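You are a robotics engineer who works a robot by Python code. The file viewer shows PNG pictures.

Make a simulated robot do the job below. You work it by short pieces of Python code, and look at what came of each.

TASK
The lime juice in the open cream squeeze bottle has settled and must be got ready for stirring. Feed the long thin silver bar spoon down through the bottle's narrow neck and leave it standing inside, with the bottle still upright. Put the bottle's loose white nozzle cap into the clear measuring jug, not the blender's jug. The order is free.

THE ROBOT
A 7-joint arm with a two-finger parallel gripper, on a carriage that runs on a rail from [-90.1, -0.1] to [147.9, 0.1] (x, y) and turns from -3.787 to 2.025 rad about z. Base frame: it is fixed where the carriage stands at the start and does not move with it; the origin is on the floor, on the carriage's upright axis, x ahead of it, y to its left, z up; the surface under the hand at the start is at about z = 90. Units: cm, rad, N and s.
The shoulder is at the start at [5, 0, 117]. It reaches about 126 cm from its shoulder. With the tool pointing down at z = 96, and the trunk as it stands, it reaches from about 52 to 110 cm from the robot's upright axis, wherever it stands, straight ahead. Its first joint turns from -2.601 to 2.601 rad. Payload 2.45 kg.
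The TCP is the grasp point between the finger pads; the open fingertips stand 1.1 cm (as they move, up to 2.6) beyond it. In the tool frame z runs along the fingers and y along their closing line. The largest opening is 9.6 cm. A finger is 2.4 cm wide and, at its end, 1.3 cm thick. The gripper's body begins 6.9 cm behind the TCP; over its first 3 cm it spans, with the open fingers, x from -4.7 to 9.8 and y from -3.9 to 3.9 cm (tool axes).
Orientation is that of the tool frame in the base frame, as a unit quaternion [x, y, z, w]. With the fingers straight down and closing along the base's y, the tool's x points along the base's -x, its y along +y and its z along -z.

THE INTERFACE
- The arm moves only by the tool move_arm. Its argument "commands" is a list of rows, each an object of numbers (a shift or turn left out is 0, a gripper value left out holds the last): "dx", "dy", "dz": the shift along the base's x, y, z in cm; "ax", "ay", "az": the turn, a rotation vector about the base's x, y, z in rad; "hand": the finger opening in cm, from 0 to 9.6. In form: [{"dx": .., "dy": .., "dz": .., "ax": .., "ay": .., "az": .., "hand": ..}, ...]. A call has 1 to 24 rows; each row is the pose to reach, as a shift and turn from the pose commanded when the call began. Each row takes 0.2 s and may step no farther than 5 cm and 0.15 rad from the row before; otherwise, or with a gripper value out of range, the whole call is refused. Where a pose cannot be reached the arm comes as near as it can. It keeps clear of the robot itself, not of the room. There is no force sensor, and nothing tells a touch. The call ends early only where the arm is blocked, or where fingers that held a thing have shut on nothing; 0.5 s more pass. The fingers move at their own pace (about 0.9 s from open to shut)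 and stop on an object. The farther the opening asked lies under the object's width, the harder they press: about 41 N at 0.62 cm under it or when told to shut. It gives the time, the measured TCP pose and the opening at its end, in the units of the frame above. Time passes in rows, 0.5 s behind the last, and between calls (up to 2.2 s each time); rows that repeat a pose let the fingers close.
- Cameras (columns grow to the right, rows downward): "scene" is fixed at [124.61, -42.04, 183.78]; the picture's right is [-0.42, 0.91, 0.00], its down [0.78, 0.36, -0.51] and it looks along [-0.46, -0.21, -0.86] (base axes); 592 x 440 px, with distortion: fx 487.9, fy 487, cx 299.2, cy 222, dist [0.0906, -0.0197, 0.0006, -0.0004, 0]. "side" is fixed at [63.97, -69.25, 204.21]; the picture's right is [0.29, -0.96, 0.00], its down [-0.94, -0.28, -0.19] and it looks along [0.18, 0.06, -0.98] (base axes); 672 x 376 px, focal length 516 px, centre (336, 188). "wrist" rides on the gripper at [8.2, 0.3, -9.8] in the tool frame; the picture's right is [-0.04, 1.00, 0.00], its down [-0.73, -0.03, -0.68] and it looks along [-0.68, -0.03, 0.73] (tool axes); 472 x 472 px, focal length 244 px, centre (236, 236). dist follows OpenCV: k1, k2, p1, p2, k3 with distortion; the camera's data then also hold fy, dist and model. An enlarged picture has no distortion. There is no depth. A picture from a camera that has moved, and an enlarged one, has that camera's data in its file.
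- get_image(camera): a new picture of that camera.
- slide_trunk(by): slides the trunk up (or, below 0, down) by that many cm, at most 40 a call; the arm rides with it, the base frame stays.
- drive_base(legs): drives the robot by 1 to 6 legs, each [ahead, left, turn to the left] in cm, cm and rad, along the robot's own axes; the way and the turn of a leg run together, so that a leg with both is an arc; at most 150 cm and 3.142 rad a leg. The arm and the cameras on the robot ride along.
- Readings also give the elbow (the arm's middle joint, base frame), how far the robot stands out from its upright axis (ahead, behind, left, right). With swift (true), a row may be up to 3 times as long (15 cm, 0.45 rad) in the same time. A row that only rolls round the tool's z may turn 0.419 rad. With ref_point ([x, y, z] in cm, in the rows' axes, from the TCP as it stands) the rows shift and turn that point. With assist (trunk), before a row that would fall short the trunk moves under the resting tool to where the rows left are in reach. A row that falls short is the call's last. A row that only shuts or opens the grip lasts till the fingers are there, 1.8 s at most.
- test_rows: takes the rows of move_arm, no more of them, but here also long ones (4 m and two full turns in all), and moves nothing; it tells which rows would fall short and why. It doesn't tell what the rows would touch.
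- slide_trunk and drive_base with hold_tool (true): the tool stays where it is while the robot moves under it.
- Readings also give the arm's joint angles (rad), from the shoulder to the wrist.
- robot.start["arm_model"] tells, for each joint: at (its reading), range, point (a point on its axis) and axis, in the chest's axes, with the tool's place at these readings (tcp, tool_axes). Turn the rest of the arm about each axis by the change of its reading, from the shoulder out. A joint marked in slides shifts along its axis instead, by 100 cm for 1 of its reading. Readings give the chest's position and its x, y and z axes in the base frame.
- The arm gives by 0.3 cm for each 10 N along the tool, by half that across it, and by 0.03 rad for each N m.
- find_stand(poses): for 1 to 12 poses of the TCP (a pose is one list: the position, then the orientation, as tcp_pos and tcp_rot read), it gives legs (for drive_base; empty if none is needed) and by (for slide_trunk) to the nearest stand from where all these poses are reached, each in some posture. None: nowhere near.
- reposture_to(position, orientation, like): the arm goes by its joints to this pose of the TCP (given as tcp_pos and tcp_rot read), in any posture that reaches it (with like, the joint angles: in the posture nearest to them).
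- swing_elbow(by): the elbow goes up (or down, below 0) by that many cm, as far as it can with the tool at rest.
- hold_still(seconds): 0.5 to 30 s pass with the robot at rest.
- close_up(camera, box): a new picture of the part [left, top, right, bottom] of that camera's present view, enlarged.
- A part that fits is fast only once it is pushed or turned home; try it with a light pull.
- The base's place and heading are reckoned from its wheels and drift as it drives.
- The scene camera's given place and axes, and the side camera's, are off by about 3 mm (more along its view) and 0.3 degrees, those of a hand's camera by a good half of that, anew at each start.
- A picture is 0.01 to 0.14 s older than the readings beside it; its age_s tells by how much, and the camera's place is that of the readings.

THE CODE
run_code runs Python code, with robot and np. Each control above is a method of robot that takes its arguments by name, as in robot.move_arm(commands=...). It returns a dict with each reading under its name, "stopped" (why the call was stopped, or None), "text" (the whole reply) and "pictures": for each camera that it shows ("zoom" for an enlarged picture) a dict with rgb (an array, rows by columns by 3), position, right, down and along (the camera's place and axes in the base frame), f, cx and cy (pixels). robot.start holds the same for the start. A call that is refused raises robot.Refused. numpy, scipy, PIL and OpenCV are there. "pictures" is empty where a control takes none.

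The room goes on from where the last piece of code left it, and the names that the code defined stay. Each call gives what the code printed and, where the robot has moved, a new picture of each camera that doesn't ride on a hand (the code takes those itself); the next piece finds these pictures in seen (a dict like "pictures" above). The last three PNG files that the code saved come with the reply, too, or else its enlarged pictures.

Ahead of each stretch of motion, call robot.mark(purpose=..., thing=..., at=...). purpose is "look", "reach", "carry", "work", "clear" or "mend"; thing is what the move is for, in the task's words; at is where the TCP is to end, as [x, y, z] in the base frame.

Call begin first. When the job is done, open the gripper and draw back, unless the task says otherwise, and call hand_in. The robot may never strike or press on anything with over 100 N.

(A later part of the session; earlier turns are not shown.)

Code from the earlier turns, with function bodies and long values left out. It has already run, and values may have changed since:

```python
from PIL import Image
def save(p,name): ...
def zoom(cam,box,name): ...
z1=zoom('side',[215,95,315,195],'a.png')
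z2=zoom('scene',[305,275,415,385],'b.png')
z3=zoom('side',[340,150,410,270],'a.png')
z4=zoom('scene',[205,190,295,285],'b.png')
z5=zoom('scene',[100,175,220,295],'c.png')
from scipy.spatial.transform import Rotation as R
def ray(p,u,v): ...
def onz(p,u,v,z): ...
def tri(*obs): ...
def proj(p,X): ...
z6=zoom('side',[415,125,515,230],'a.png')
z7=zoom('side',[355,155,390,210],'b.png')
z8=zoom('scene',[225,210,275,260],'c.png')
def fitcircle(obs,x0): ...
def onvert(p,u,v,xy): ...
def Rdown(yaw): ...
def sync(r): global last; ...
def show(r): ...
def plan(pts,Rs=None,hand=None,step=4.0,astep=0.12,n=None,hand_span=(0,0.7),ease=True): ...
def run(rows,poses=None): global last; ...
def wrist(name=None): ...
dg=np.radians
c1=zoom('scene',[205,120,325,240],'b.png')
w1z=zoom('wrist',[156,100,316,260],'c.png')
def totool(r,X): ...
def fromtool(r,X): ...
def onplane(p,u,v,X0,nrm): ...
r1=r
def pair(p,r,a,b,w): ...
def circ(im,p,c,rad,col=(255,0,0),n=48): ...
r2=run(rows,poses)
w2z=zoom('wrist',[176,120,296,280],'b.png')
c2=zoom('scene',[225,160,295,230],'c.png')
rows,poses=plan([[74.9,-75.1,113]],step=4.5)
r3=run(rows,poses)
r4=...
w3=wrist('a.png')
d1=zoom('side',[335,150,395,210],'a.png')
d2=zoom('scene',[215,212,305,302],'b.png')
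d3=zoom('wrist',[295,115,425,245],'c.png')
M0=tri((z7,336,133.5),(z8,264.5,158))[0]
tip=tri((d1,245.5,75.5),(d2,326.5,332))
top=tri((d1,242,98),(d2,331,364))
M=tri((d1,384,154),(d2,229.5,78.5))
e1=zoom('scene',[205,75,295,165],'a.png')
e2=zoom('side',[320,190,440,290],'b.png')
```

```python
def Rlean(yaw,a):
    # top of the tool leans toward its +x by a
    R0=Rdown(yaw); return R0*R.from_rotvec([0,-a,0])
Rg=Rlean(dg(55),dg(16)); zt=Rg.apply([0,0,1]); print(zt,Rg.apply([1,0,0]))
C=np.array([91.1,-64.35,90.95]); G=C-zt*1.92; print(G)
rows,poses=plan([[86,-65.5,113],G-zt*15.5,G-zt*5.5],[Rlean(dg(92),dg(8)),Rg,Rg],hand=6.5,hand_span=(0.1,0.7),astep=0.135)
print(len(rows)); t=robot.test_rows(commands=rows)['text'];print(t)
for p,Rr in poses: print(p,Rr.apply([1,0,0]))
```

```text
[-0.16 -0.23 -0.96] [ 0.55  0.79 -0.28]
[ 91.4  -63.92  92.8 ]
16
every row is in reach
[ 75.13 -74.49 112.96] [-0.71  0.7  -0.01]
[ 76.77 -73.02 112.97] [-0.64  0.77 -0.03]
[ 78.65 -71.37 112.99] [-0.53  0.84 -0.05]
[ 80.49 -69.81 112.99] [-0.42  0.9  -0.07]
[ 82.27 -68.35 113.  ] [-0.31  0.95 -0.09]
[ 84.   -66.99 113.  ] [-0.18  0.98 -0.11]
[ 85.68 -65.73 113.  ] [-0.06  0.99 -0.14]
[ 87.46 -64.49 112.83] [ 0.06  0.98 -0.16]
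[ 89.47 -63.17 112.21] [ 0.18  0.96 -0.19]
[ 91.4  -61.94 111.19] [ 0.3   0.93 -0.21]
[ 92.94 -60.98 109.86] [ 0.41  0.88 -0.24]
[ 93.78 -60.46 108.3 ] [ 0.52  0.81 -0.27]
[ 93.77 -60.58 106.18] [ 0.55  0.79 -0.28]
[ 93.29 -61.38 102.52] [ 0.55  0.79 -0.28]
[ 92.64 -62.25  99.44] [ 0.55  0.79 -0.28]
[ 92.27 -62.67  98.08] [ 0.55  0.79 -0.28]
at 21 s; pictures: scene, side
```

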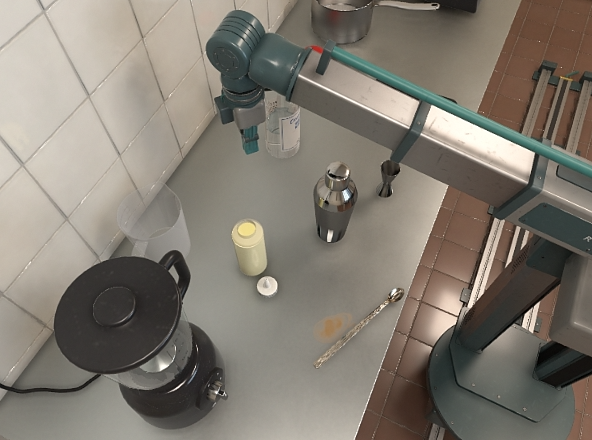

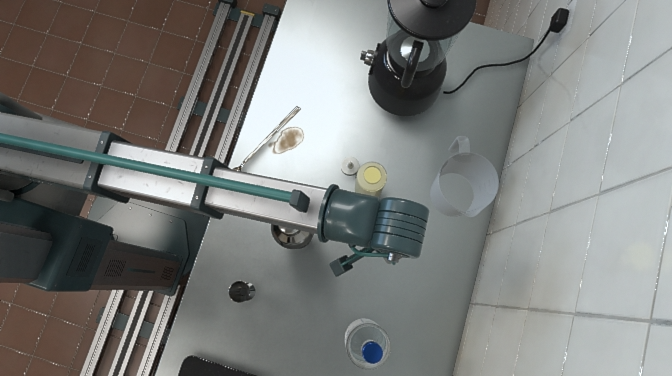

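```python
robot.mark(purpose='mend',thing='white nozzle cap',at=[float(v) for v in G])
r5=run(rows,poses)
w5=wrist('a.png')
w5z=zoom('wrist',[156,90,316,250],'b.png')
c5=zoom('scene',[205,190,335,310],'c.png')
print(proj(w5z,[[91.1,-64.35,94.65],[91.1,-64.35,91.5]]))
```

```text
{'stopped': None, 'time': 24.8, 'tcp_pos': [91.93, -62.94, 98.08], 'tcp_rot': [0.879, 0.458, -0.121, 0.063], 'width': 6.47, 'joint angles': [1.15, 1.6, 0.086, 0.086, -0.232, -1.454, 1.023], 'robot x, y, heading': [65.12, 0.06, -0.017], 'chest position': [65.48, 0.11, 116.95]}
[[251.1  301.55]
 [248.08 204.26]]
at 25 s; pictures: scene, side, a.png, b.png, c.png
```

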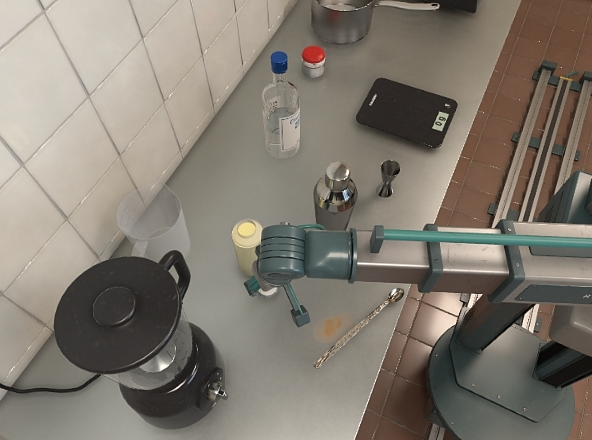

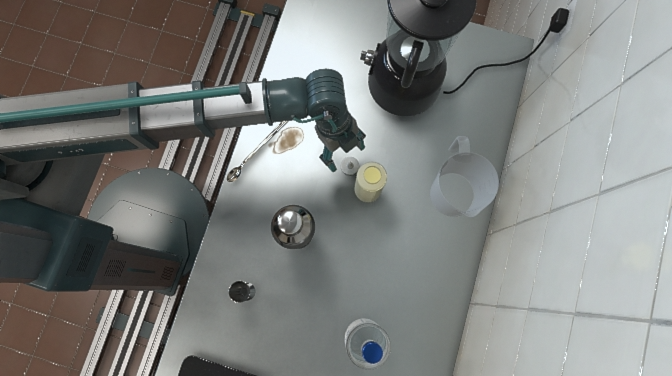

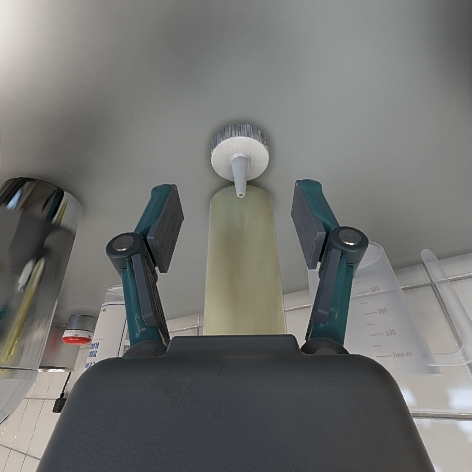

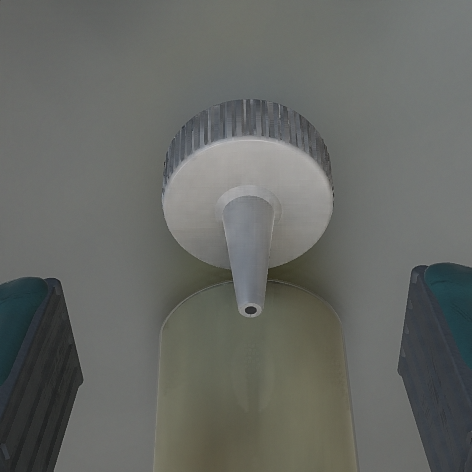

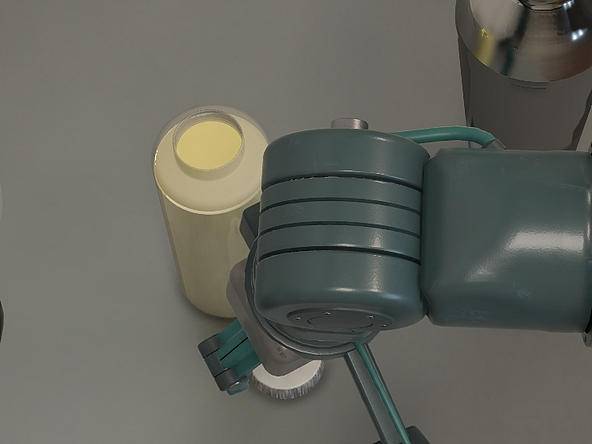

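```python
print('tip',tri((d3,376,155),(w5z,250.5,310)),'top',tri((d3,334,113),(w5z,247.5,207)))
print('top circle',fitcircle([(w5z,[(162.5,205),(333,203),(248,137),(190,253),(305,251)]),(d3,[(272,128),(396,95),(350,56),(318,169)])],[91,-64.3,91.5,2.1]))
print('bottom near edge',onvert(w5z,248,98.5,np.array([91.07,-64.33])+2.12*np.array([np.cos(dg(55)),np.sin(dg(55))])))
print('bottle base near',onz(w5z,252,278,90.05))
print(pair(w5z,r5,(60,282),(411,268),6.56),pair(w5z,r5,(83,381),(398,371),6.56))
```

```text
tip (array([ 91.02, -64.35,  94.83]), [0.05, 0.05]) top (array([ 91.03, -64.29,  91.56]), [0.08, 0.08])
top circle (array([ 91.02, -64.35,  91.62,   2.07]), array([-0.04,  0.06, -0.04, -0.02,  0.05, -0.04,  0.02,  0.08, -0.07]))
bottom near edge [ 92.37 -62.65  90.42]
bottle base near [ 88.79 -67.76  90.05]
(array([ 1.16, -3.45,  1.84]), array([1.18, 3.11, 1.84])) (array([-1.17, -3.44,  1.77]), array([-1.18,  3.12,  1.77]))
at 25 s; pictures: none, as the robot has not moved
```

```python
sync(r5)
C=np.array([91.03,-64.33,90.98]); G=C-zt*1.92
robot.mark(purpose='mend',thing='white nozzle cap',at=[float(v) for v in G])
rows,poses=plan([G],[Rg],step=2.0)
rows.append({**rows[-1],'hand':3.5});poses.append(poses[-1])
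r6=run(rows,poses)
w6=wrist('a.png')
w6z=zoom('wrist',[156,120,316,280],'b.png')
c6=zoom('side',[315,125,395,205],'c.png')
```

```text
{'stopped': None, 'time': 27.4, 'tcp_pos': [91.42, -63.66, 92.75], 'tcp_rot': [0.878, 0.458, -0.124, 0.065], 'width': 4.1, 'joint angles': [1.159, 1.517, 0.089, 0.089, -0.243, -1.368, 1.035], 'robot x, y, heading': [65.12, 0.06, -0.017], 'chest position': [65.48, 0.1, 116.94]}
at 27 s; pictures: scene, side, a.png, b.png, c.png
```

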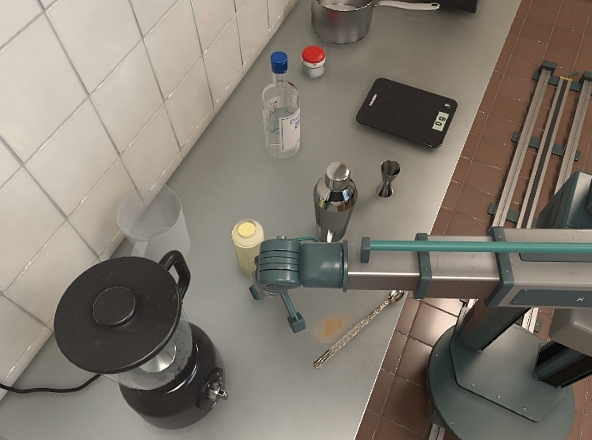

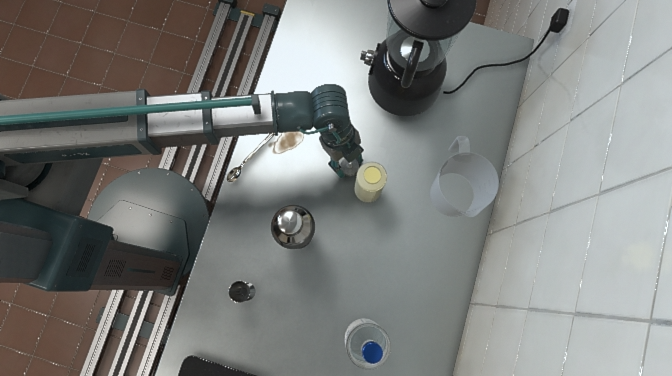

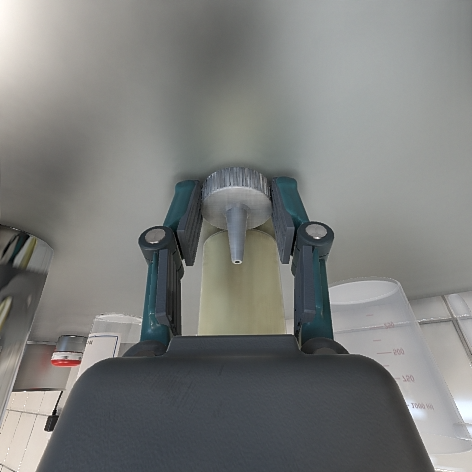

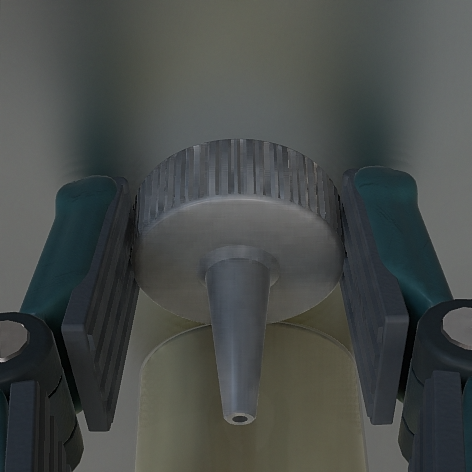

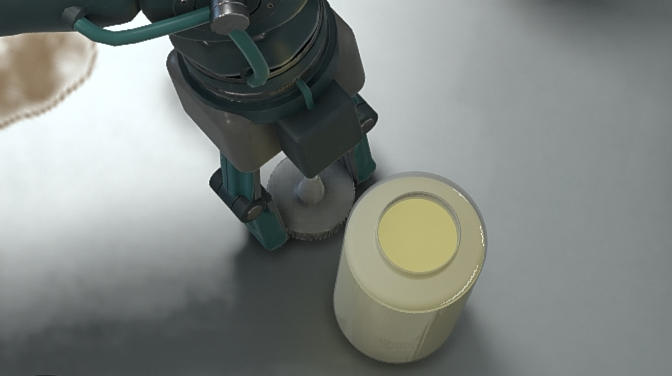

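```python
ny=R.from_quat(r1['tcp_rot']).apply([0,1,0])
for nme,(u,v),y in [('cam ctr',(409,69),0.3),('stick root low',(308,97),0.8),('stick end low',(384,85),0.8),('cam low',(412,102),1.4),('cam in',(381,90),1.4),('cam out',(437,75),1.4),('palm lo -x',(226,219),3.9),('palm lo +x',(311,190),3.9),('box lo',(174,205),1.7),('box hi',(160,160),1.7)]:
    print(nme,totool(r1,onplane(c1,u,v,fromtool(r1,[0,y,0]),ny)))
sync(r6)
robot.mark(purpose='carry',thing='white nozzle cap',at=[91.5,-88.2,96])
rows,poses=plan([G-zt*13.5,[91,-68,111.5],[90.3,-79,111.8],[91.5,-88.2,109.5]],[Rg,Rlean(dg(85),dg(6)),Rlean(dg(105),dg(1)),Rdown(dg(112))],step=4.2)
print(len(rows)); t=robot.test_rows(commands=rows)['text'];print(t)
for p,Rr in poses: 
    capb=p+Rr.apply([0,0,2.9]); print(p,capb,round(np.hypot(capb[0]-87.3,capb[1]+69.8),1))
```

```text
cam ctr [  9.09   0.3  -10.55]
stick root low [  3.12   0.8  -11.94]
stick end low [  7.4    0.8  -10.66]
cam low [ 8.73  1.4  -9.22]
cam in [  6.96   1.4  -11.14]
cam out [ 10.2    1.4  -10.67]
palm lo -x [-3.02  3.9  -8.83]
palm lo +x [ 1.72  3.9  -8.54]
box lo [-5.05  1.7  -8.52]
box hi [ -5.3    1.7  -12.48]
16
every row is in reach
[ 91.86 -62.95  94.88] [ 91.4  -63.61  92.09] 7.4
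[ 92.58 -61.91  98.71] [ 92.12 -62.56  95.92] 8.7
[ 93.18 -61.15 102.58] [ 92.73 -61.81  99.79] 9.7
[ 93.46 -60.86 105.38] [ 93.   -61.51 102.59] 10.1
[ 93.34 -61.1  107.16] [ 92.96 -61.72 104.35] 9.9
[ 92.87 -62.08 108.72] [ 92.59 -62.63 105.88] 8.9
[ 92.23 -63.59 110.  ] [ 92.04 -64.08 107.15] 7.4
[ 91.58 -65.47 110.93] [ 91.46 -65.88 108.06] 5.7
[ 91.08 -67.51 111.45] [ 91.04 -67.84 108.57] 4.2
[ 90.77 -69.96 111.61] [ 90.76 -70.2  108.72] 3.5
[ 90.5  -73.36 111.73] [ 90.51 -73.53 108.83] 4.9
[ 90.33 -77.13 111.79] [ 90.34 -77.22 108.89] 8.0
[ 90.36 -80.74 111.67] [ 90.37 -80.78 108.77] 11.4
[ 90.79 -84.41 110.8 ] [ 90.8  -84.43 107.9 ] 15.0
[ 91.27 -87.05 109.91] [ 91.27 -87.06 107.01] 17.7
[ 91.5 -88.2 109.5] [ 91.5 -88.2 106.6] 18.9
at 27 s; pictures: scene, side
```

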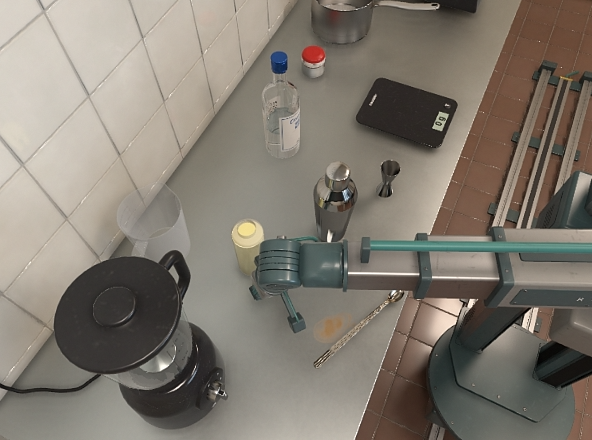

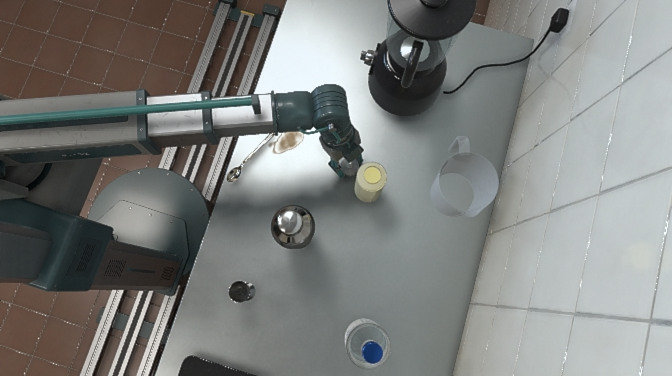

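```python
r7=run(rows,poses)
w7=wrist('a.png')
c7=zoom('scene',[70,110,220,270],'b.png')
d7=zoom('side',[410,105,540,235],'c.png')
```

```text
{'stopped': None, 'time': 31.1, 'tcp_pos': [91.76, -88.1, 109.8], 'tcp_rot': [0.559, 0.829, -0.002, 0.001], 'width': 4.1, 'joint angles': [1.316, 1.726, 0.229, 0.229, -0.002, -1.723, -0.145], 'robot x, y, heading': [65.12, 0.06, -0.017], 'chest position': [65.48, 0.1, 116.94]}
at 31 s; pictures: scene, side, a.png, b.png, c.png
```

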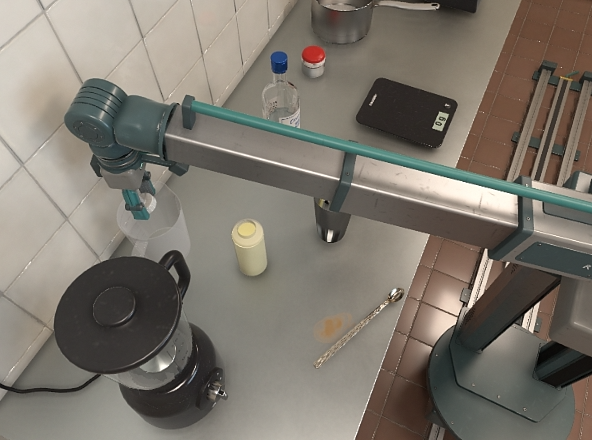

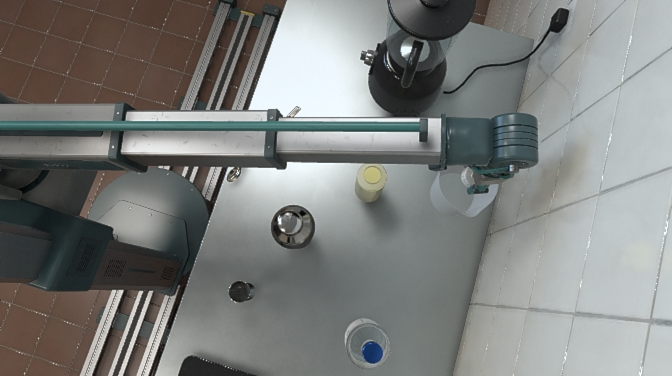

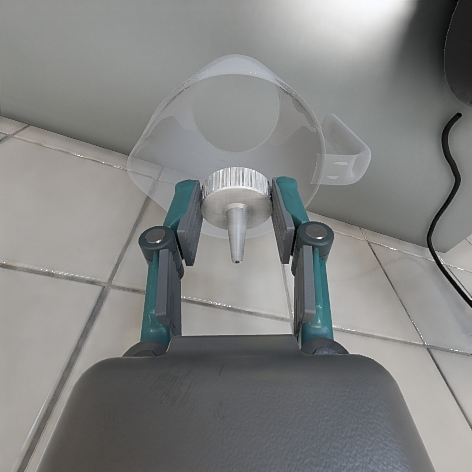

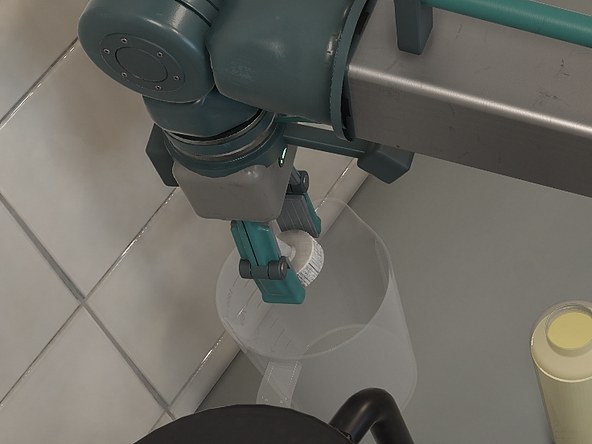

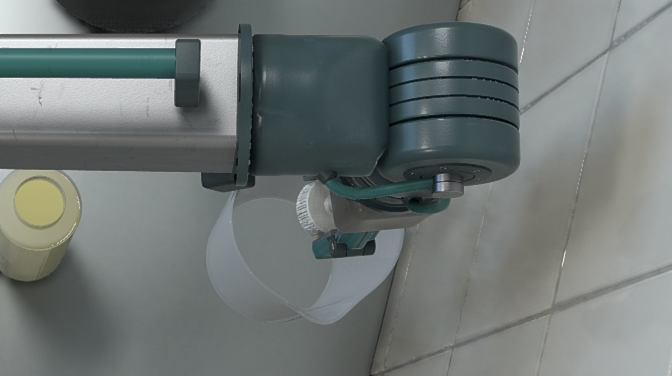

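```python
w7z=zoom('wrist',[115,40,335,260],'b.png')
im=np.ascontiguousarray(w7z['rgb']).copy();circ(im,w7z,[91.6,-88.3,104.55],5.95);circ(im,w7z,[91.6,-88.3,90.5],4.8,(0,255,0))
Image.fromarray(im).resize((944,944),Image.LANCZOS).save('b.png')
print(fitcircle([(w7,[(235,73),(190,85),(285,85),(315,120),(324,160),(160,113),(255,236),(215,238),(312,198),(160,204)]),(z6,[(243,200),(262,135),(300,106),(380,104),(430,140),(457,210),(440,262),(262,262),(300,298)]),(z5,[(138,155),(160,92),(368,120),(355,170),(310,215),(250,237),(190,230),(150,195)])],[90,-91,104,5.5]))
D7=seen['side']
print('collar',[onz(D7,u,v,z) for u,v,z in [(273,109,130),(273,165,130),(273,169,121),(120,103,125),(120,166,125)]])
```

```text
(array([ 91.64, -88.51, 104.36,   5.97]), array([ 0.01, -0.1 ,  0.17,  0.11,  0.13, -0.2 , -0.07,  0.08,  0.13,
       -0.01,  0.09,  0.09, -0.04, -0.28, -0.4 , -0.22, -0.16,  0.27,
        0.39,  0.18,  0.22, -0.36, -0.32, -0.17,  0.07,  0.22,  0.16]))
collar [array([ 86.72, -52.49, 130.  ]), array([ 78.46, -55.19, 130.  ]), array([ 79.57, -53.69, 121.  ]), array([ 82.12, -27.39, 125.  ]), array([ 72.35, -31.2 , 125.  ])]
at 31 s; pictures: b.png
```

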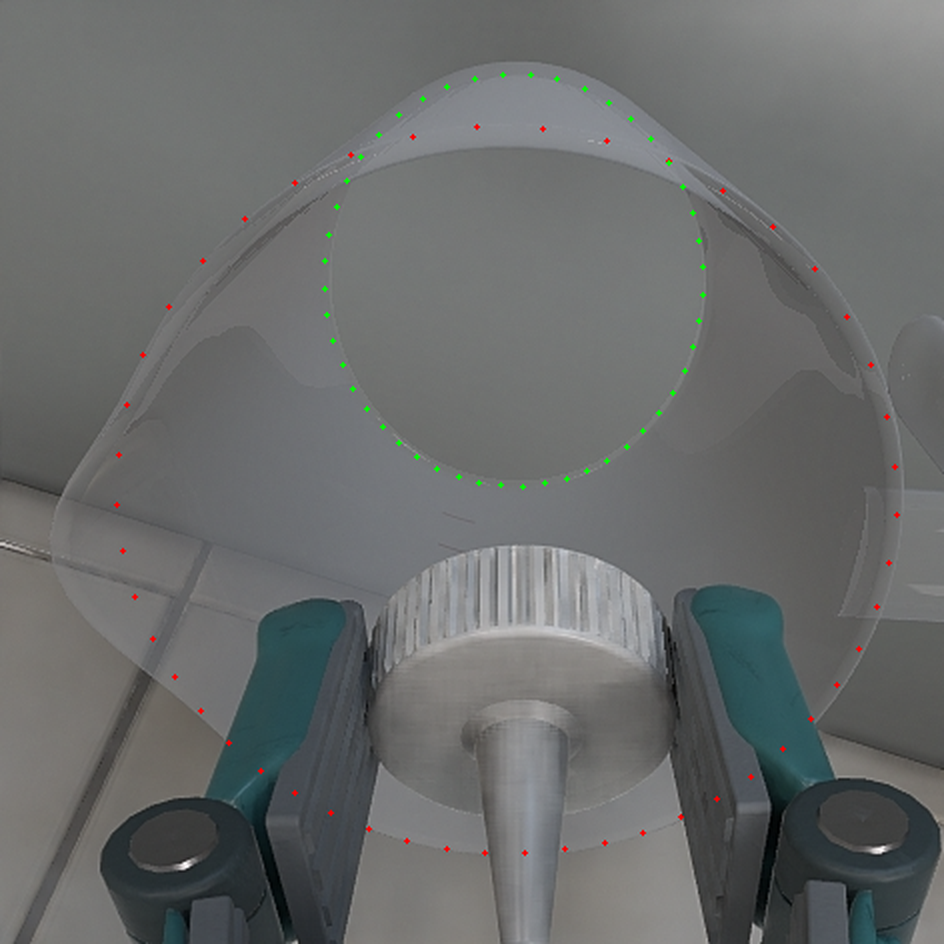

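```python
sync(r7)
J=np.array([91.58,-88.22,95.6])
robot.mark(purpose='carry',thing='white nozzle cap',at=[float(v) for v in J])
rows,poses=plan([[J[0],J[1],106],J],[Rdown(dg(112))]*2,step=2.4)
r8=run(rows,poses)
w8=wrist('a.png')
c8=zoom('scene',[90,150,210,280],'b.png')
d8=zoom('side',[410,115,530,235],'c.png')
```

```text
{'stopped': None, 'time': 33.1, 'tcp_pos': [91.44, -88.31, 95.67], 'tcp_rot': [0.559, 0.829, -0.002, 0.001], 'width': 4.1, 'joint angles': [1.319, 1.574, 0.223, 0.223, -0.002, -1.569, -0.148], 'robot x, y, heading': [65.12, 0.06, -0.017], 'chest position': [65.48, 0.1, 116.94]}
at 33 s; pictures: scene, side, a.png, b.png, c.png
```

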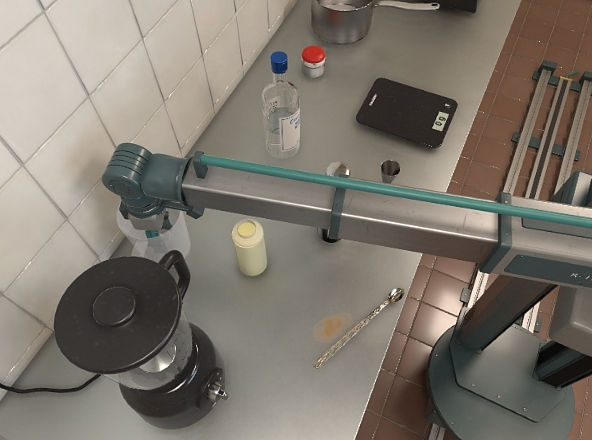

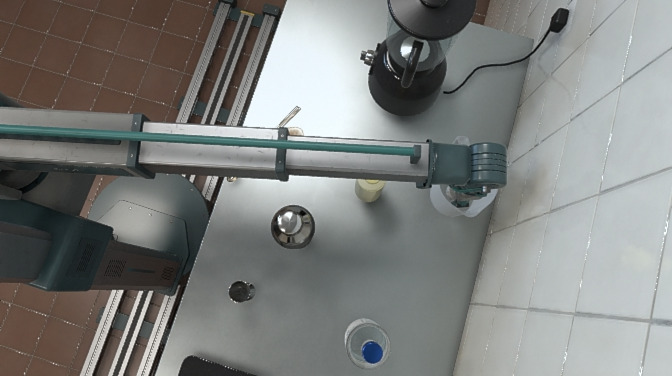

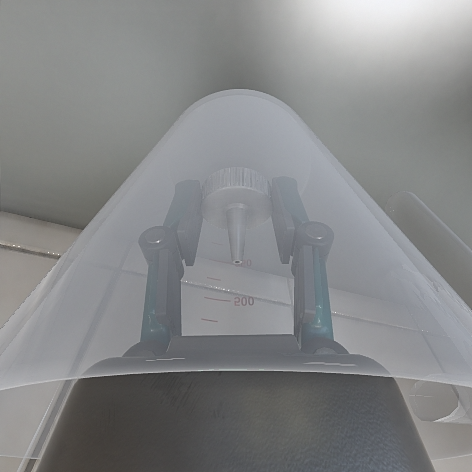

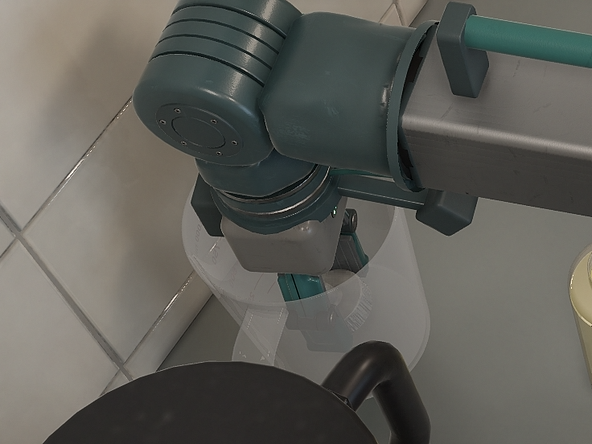

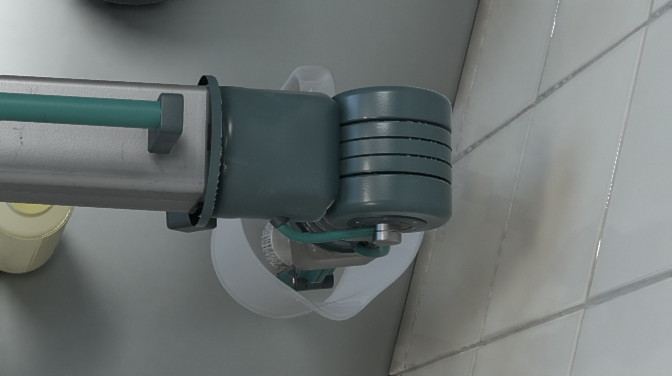

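```python
sync(r8)
robot.mark(purpose='clear',thing='white nozzle cap',at=[91.5,-88.3,109.5])
rows,poses=plan([[91.45,-88.3,109.5]],step=3.2)
rows=[{'hand':4.8}]+rows
r9=run(rows,poses)
w9=wrist('a.png')
c9=zoom('scene',[90,150,210,280],'b.png')
```

```text
{'stopped': None, 'time': 35.4, 'tcp_pos': [91.56, -88.4, 109.21], 'tcp_rot': [0.56, 0.829, 0.0, -0.002], 'width': 4.83, 'joint angles': [1.319, 1.723, 0.23, 0.23, -0.003, -1.726, -0.147], 'robot x, y, heading': [65.12, 0.06, -0.017], 'chest position': [65.48, 0.1, 116.94]}
at 35 s; pictures: scene, side, a.png, b.png
```

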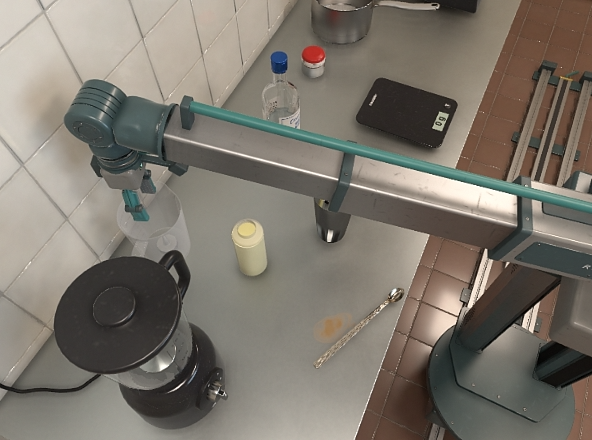

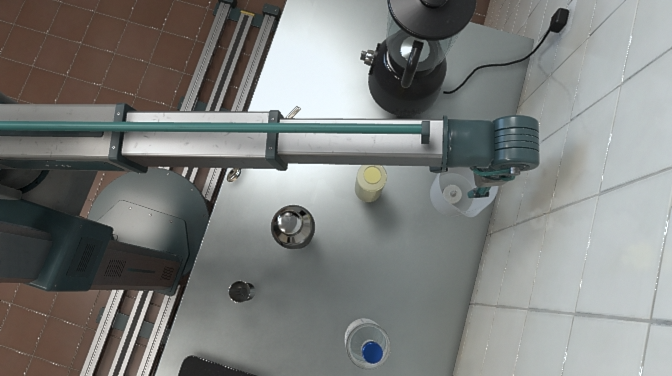

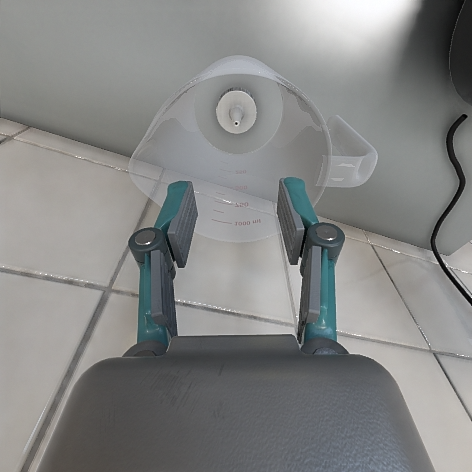

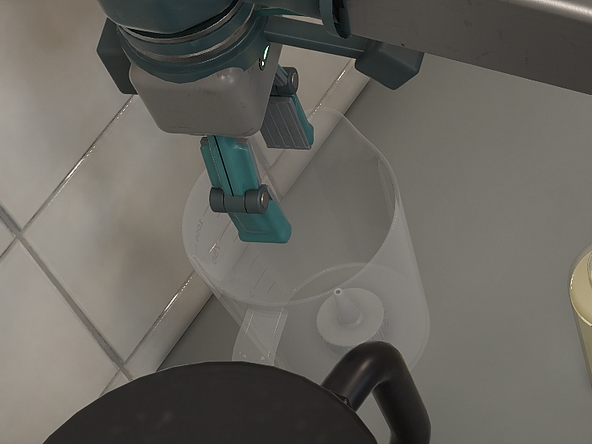

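```python
sync(r9)
robot.mark(purpose='reach',thing='bar spoon',at=[95.9,-46.3,92.75])
rows,poses=plan([[91.0,-78,110.5],[91.5,-66,110.3],[95.2,-50,103.5],[95.9,-46.3,97.5]],[Rdown(dg(118)),Rdown(dg(130)),Rdown(dg(152)),Rdown(dg(155.6))],hand=3.4,hand_span=(0.1,0.4),step=4.4)
t=robot.test_rows(commands=rows)['text'];print(len(rows),t)
if 'every row' in t:
    r10=run(rows,poses)
    w10=wrist('a.png')
    w10z=zoom('wrist',[126,30,346,250],'b.png')
    print(proj(w10z,[[101.65,-48.9,90.3],[95.9,-46.3,90.6]]))
```

```text
13 every row is in reach
{'stopped': None, 'time': 38.5, 'tcp_pos': [95.84, -46.1, 97.28], 'tcp_rot': [0.211, 0.977, 0.002, 0.003], 'width': 3.5, 'joint angles': [1.052, 1.606, 0.033, 0.033, 0.007, -1.606, -0.642], 'robot x, y, heading': [65.12, 0.06, -0.017], 'chest position': [65.48, 0.1, 116.95]}
[[239.54 423.29]
 [233.14 288.53]]
at 39 s; pictures: scene, side, a.png, b.png
```

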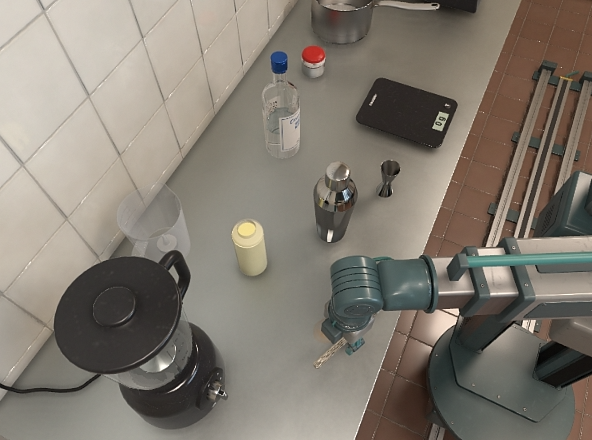

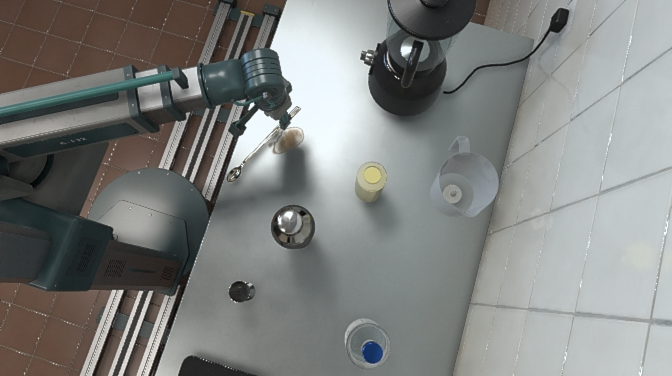

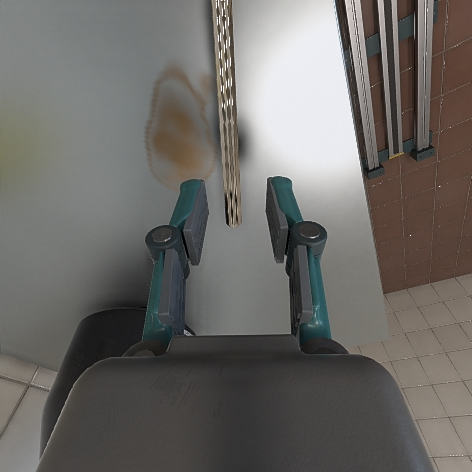

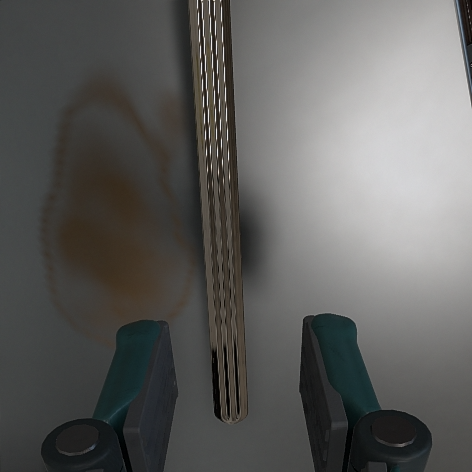

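```python
for z in (90.3,90.6,90.9):
    L=[(onz(w10z,a,v,z),onz(w10z,b,v,z)) for a,b,v in [(212.5,247.5,405),(206,242.5,290),(197.5,236,150),(189,230,2)]]
    print(z,[((a+b)/2)[:2] for a,b in L],[round(np.linalg.norm(a-b),2) for a,b in L])
print('end',onz(w10z,231,424,90.25), tri((w10z,231,424),(z2,112,374)))
# stain points (table level) by the fixed pair
print('stain',tri((z1,473,127),(z2,117,262)),tri((z1,369,218),(z2,257,157)),tri((z1,357,190),(z2,272,200)))
# handle height profile from the scene picture in the vertical plane of the handle
A=np.array([101.67,-49.23,0]);B=np.array([79.72,-39.2,0]);hd=(B-A)/np.linalg.norm(B-A);nn=np.cross(hd,[0,0,1])
s1=zoom('side',[220,140,275,190],'a.png'); print(s1['f'],s1['cx'],s1['cy'])
Image.fromarray(z2['rgb'][30:400,90:500]).resize((1230,1110),Image.BICUBIC).save('b.png')
Image.fromarray(z1['rgb'][25:345,175:495]).resize((960,960),Image.BICUBIC).save('c.png')
```

```text
90.3 [array([100.58, -48.81]), array([ 95.95, -46.67]), array([ 91.99, -44.85]), array([ 89.01, -43.47])] [np.float64(1.44), np.float64(1.26), np.float64(1.11), np.float64(1.01)]
90.6 [array([100.36, -48.7 ]), array([ 95.81, -46.59]), array([ 91.92, -44.81]), array([ 89.  , -43.45])] [np.float64(1.42), np.float64(1.24), np.float64(1.09), np.float64(0.99)]
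90.9 [array([100.15, -48.59]), array([ 95.68, -46.52]), array([ 91.86, -44.77]), array([ 88.99, -43.44])] [np.float64(1.39), np.float64(1.22), np.float64(1.07), np.float64(0.97)]
end [101.56 -49.26  90.25] (array([101.85, -49.39,  89.88]), [0.02, 0.02])
stain (array([ 96.62, -51.23,  89.15]), [0.16, 0.16]) (array([ 89.09, -47.03,  89.87]), [0.17, 0.17]) (array([ 90.66, -45.62,  89.33]), [0.11, 0.11])
3884.3 1001.5 361.0
at 39 s; pictures: a.png, b.png, c.png
```

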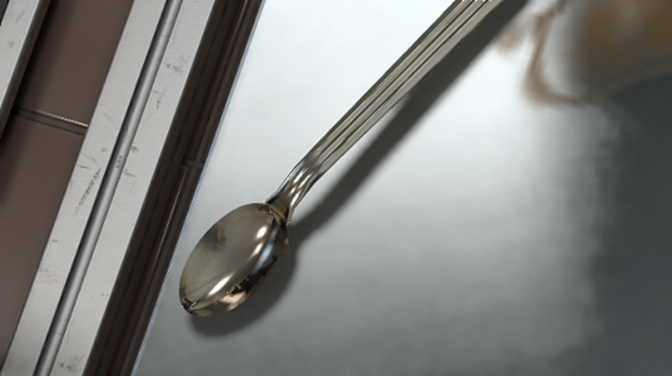

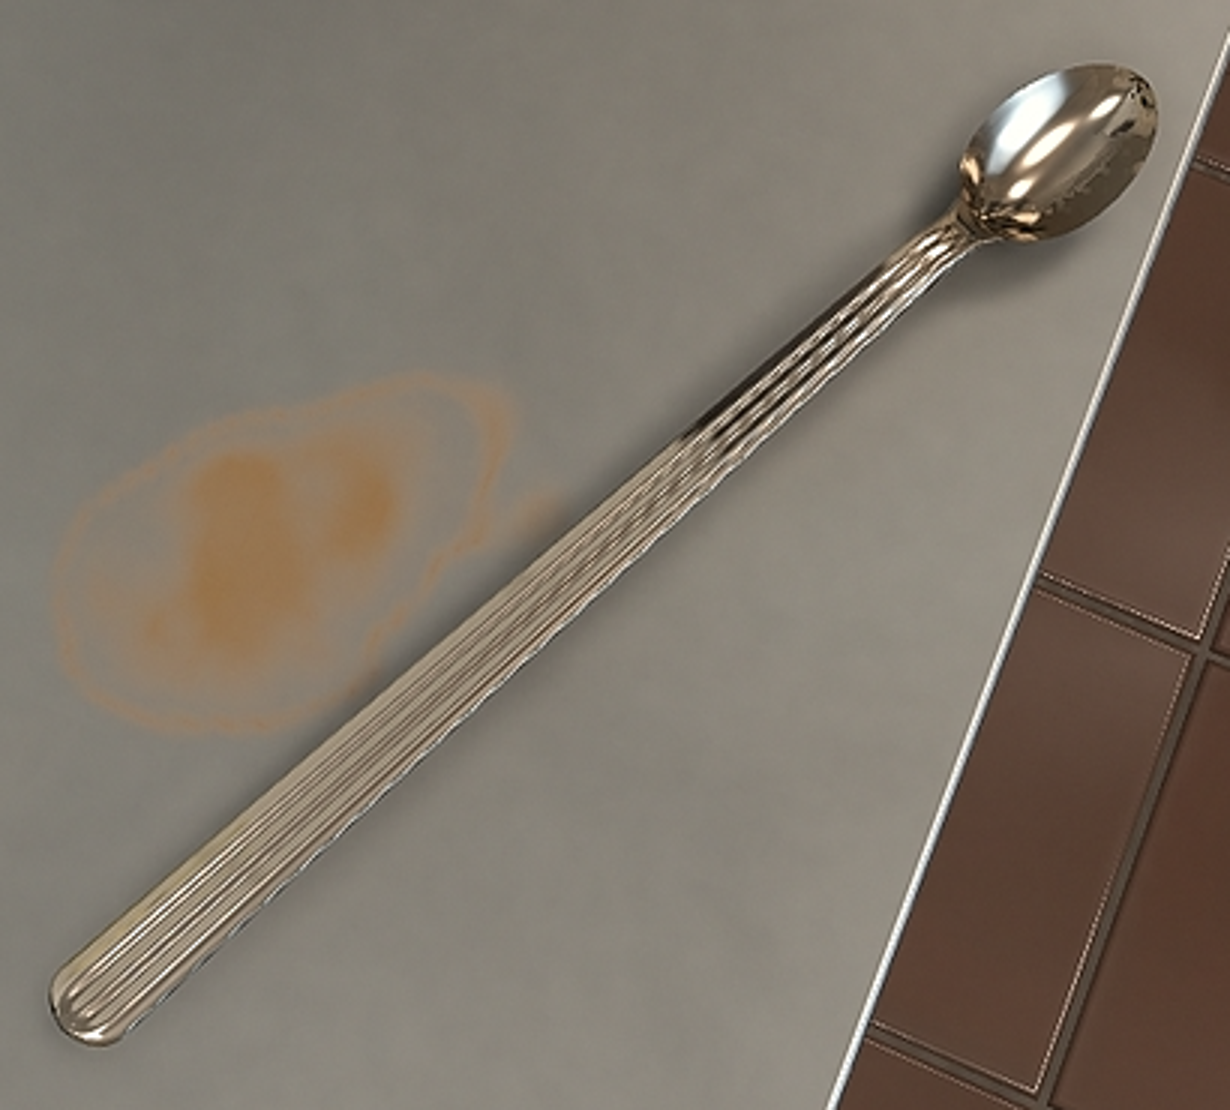

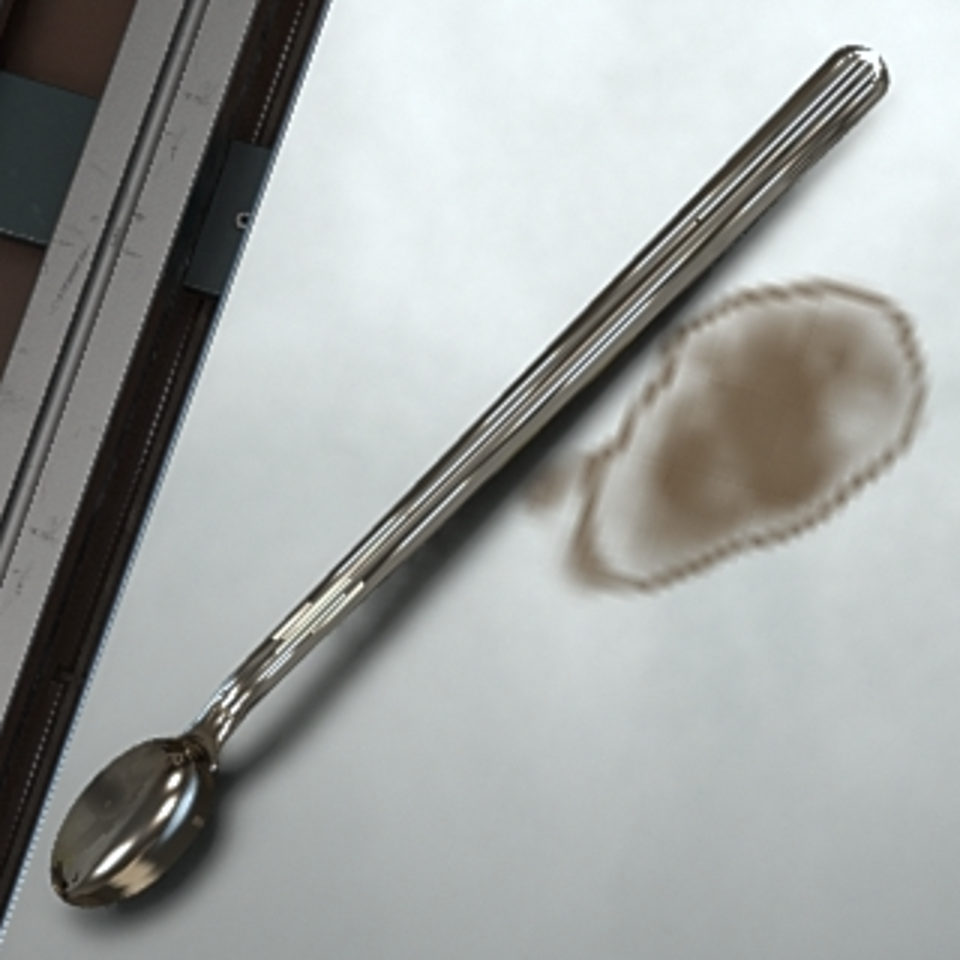

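```python
# profile of the handle from the side picture in the handle's vertical plane
for u,v in [(862,68),(700,248),(610,340),(450,485),(300,630),(235,700),(205,745),(62,895)]:
    X=onplane(z1,175+u/3,25+v/3,[101.67,-49.35,0],nn); print(round(float((X-A)@hd),1),X[2].round(2),end=' | ')
print('bowl w',np.linalg.norm(onz(z2,90+1008/3,30+97/3,90.9)-onz(z2,90+1110/3,30+212/3,90.9)))
sync(r10)
Gs=np.array([95.85,-46.6,92.72]); Rs=Rdown(dg(155.2))
robot.mark(purpose='reach',thing='bar spoon',at=[float(v) for v in Gs])
rows,poses=plan([Gs],[Rs],step=1.8)
r11=run(rows,poses)
w11=wrist('a.png')
w11z=zoom('wrist',[176,130,296,270],'b.png')
c11=zoom('scene',[305,315,375,385],'c.png')
```

```text
0.7 89.96 | 5.7 89.61 | 8.4 89.81 | 12.9 91.05 | 17.2 91.76 | 19.1 91.73 | 20.1 91.12 | 24.2 91.24 | bowl w 2.5252569201362665
{'stopped': None, 'time': 39.9, 'tcp_pos': [95.72, -46.8, 93.02], 'tcp_rot': [0.216, 0.976, 0.0, 0.001], 'width': 3.5, 'joint angles': [1.058, 1.525, 0.037, 0.037, 0.002, -1.525, -0.639], 'robot x, y, heading': [65.12, 0.06, -0.017], 'chest position': [65.48, 0.1, 116.94]}
at 40 s; pictures: scene, side, a.png, b.png, c.png
```

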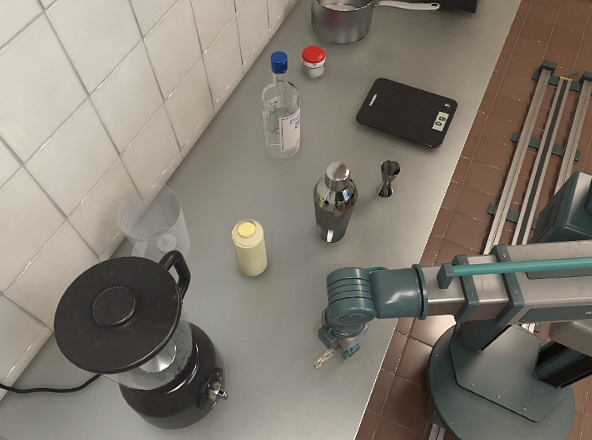

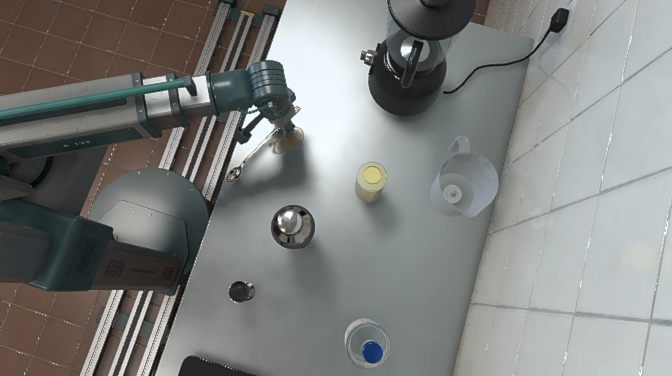

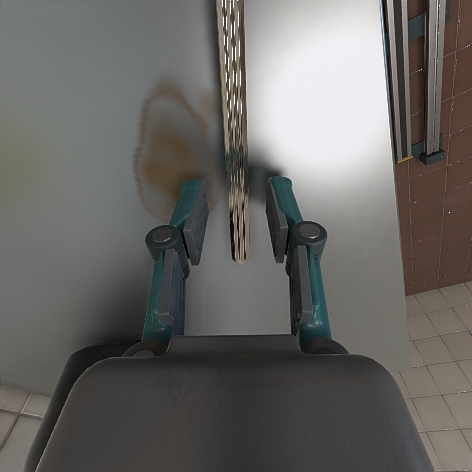

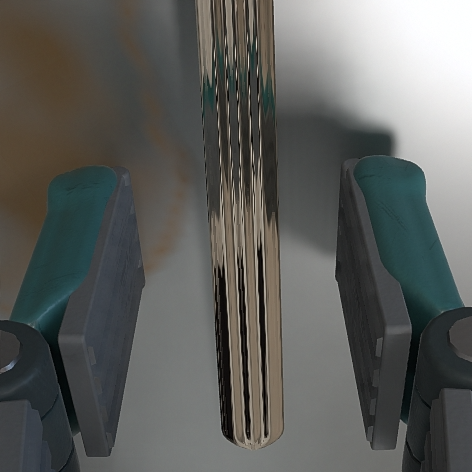

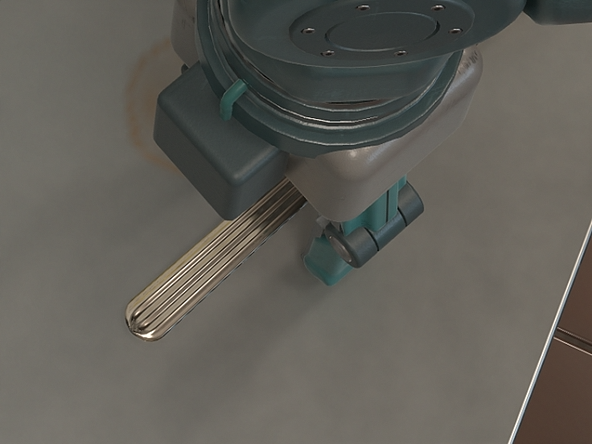

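```python
from scipy.ndimage import map_coordinates, gaussian_filter
def samp(p,P):
    uv=proj(p,P); im=p['rgb'].astype(float)
    return np.stack([map_coordinates(im[...,c],[uv[:,1]-0.5,uv[:,0]-0.5],order=1,mode='nearest') for c in range(3)],-1)
uu,vv=np.meshgrid(np.arange(138,208,1.),np.arange(60,140,1.))
for z in np.arange(89.4,90.9,0.1):
    o=w10['position'];Dd=np.array([ray(w10,u,v)[1] for u,v in zip(uu.ravel(),vv.ravel())]);P=o+Dd*((z-o[2])/Dd[:,2:3])
    a=samp(w10,P);b=samp(w11,P);fa=np.log(a[:,0]/a[:,2]);fb=np.log(b[:,0]/b[:,2])
    print(round(z,1),round(np.corrcoef(fa,fb)[0,1],4),end='; ')
print()
print('end',tri((w10z,231,424),(w11z,252.5,448)))
for z in (90.0,90.3,90.6,90.9):
    a,b=onz(w11z,208,220,z),onz(w11z,280,220,z); c=(a+b)/2
    print(z,c,np.linalg.norm(a-b),proj(w10z,[a,b]).ravel())
Image.fromarray(w10z['rgb'][230:350,170:290]).resize((960,960),Image.BICUBIC).save('a.png')
Image.fromarray(w11z['rgb'][100:340,170:410]).resize((960,960),Image.BICUBIC).save('b.png')
d11=zoom('side',[260,95,320,150],'c.png')
```

```text
89.4 0.9882; 89.5 0.9896; 89.6 0.9909; 89.7 0.992; 89.8 0.9929; 89.9 0.9935; 90.0 0.994; 90.1 0.9943; 90.2 0.9943; 90.3 0.994; 90.4 0.9936; 90.5 0.9928; 90.6 0.9919; 90.7 0.9907; 90.8 0.9892; 
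end (array([101.64, -49.3 ,  90.15]), [0.01, 0.01])
90.0 [ 96.02 -46.68  90.  ] 1.3245505959400905 [206.27 287.84 244.03 288.13]
90.3 [ 95.85 -46.59  90.3 ] 1.2935548721661427 [206.13 286.57 243.73 286.86]
90.6 [ 95.67 -46.5   90.6 ] 1.2625591483921887 [205.99 285.25 243.42 285.53]
90.9 [ 95.49 -46.42  90.9 ] 1.2315634246182412 [205.84 283.87 243.1  284.16]
at 40 s; pictures: a.png, b.png, c.png
```

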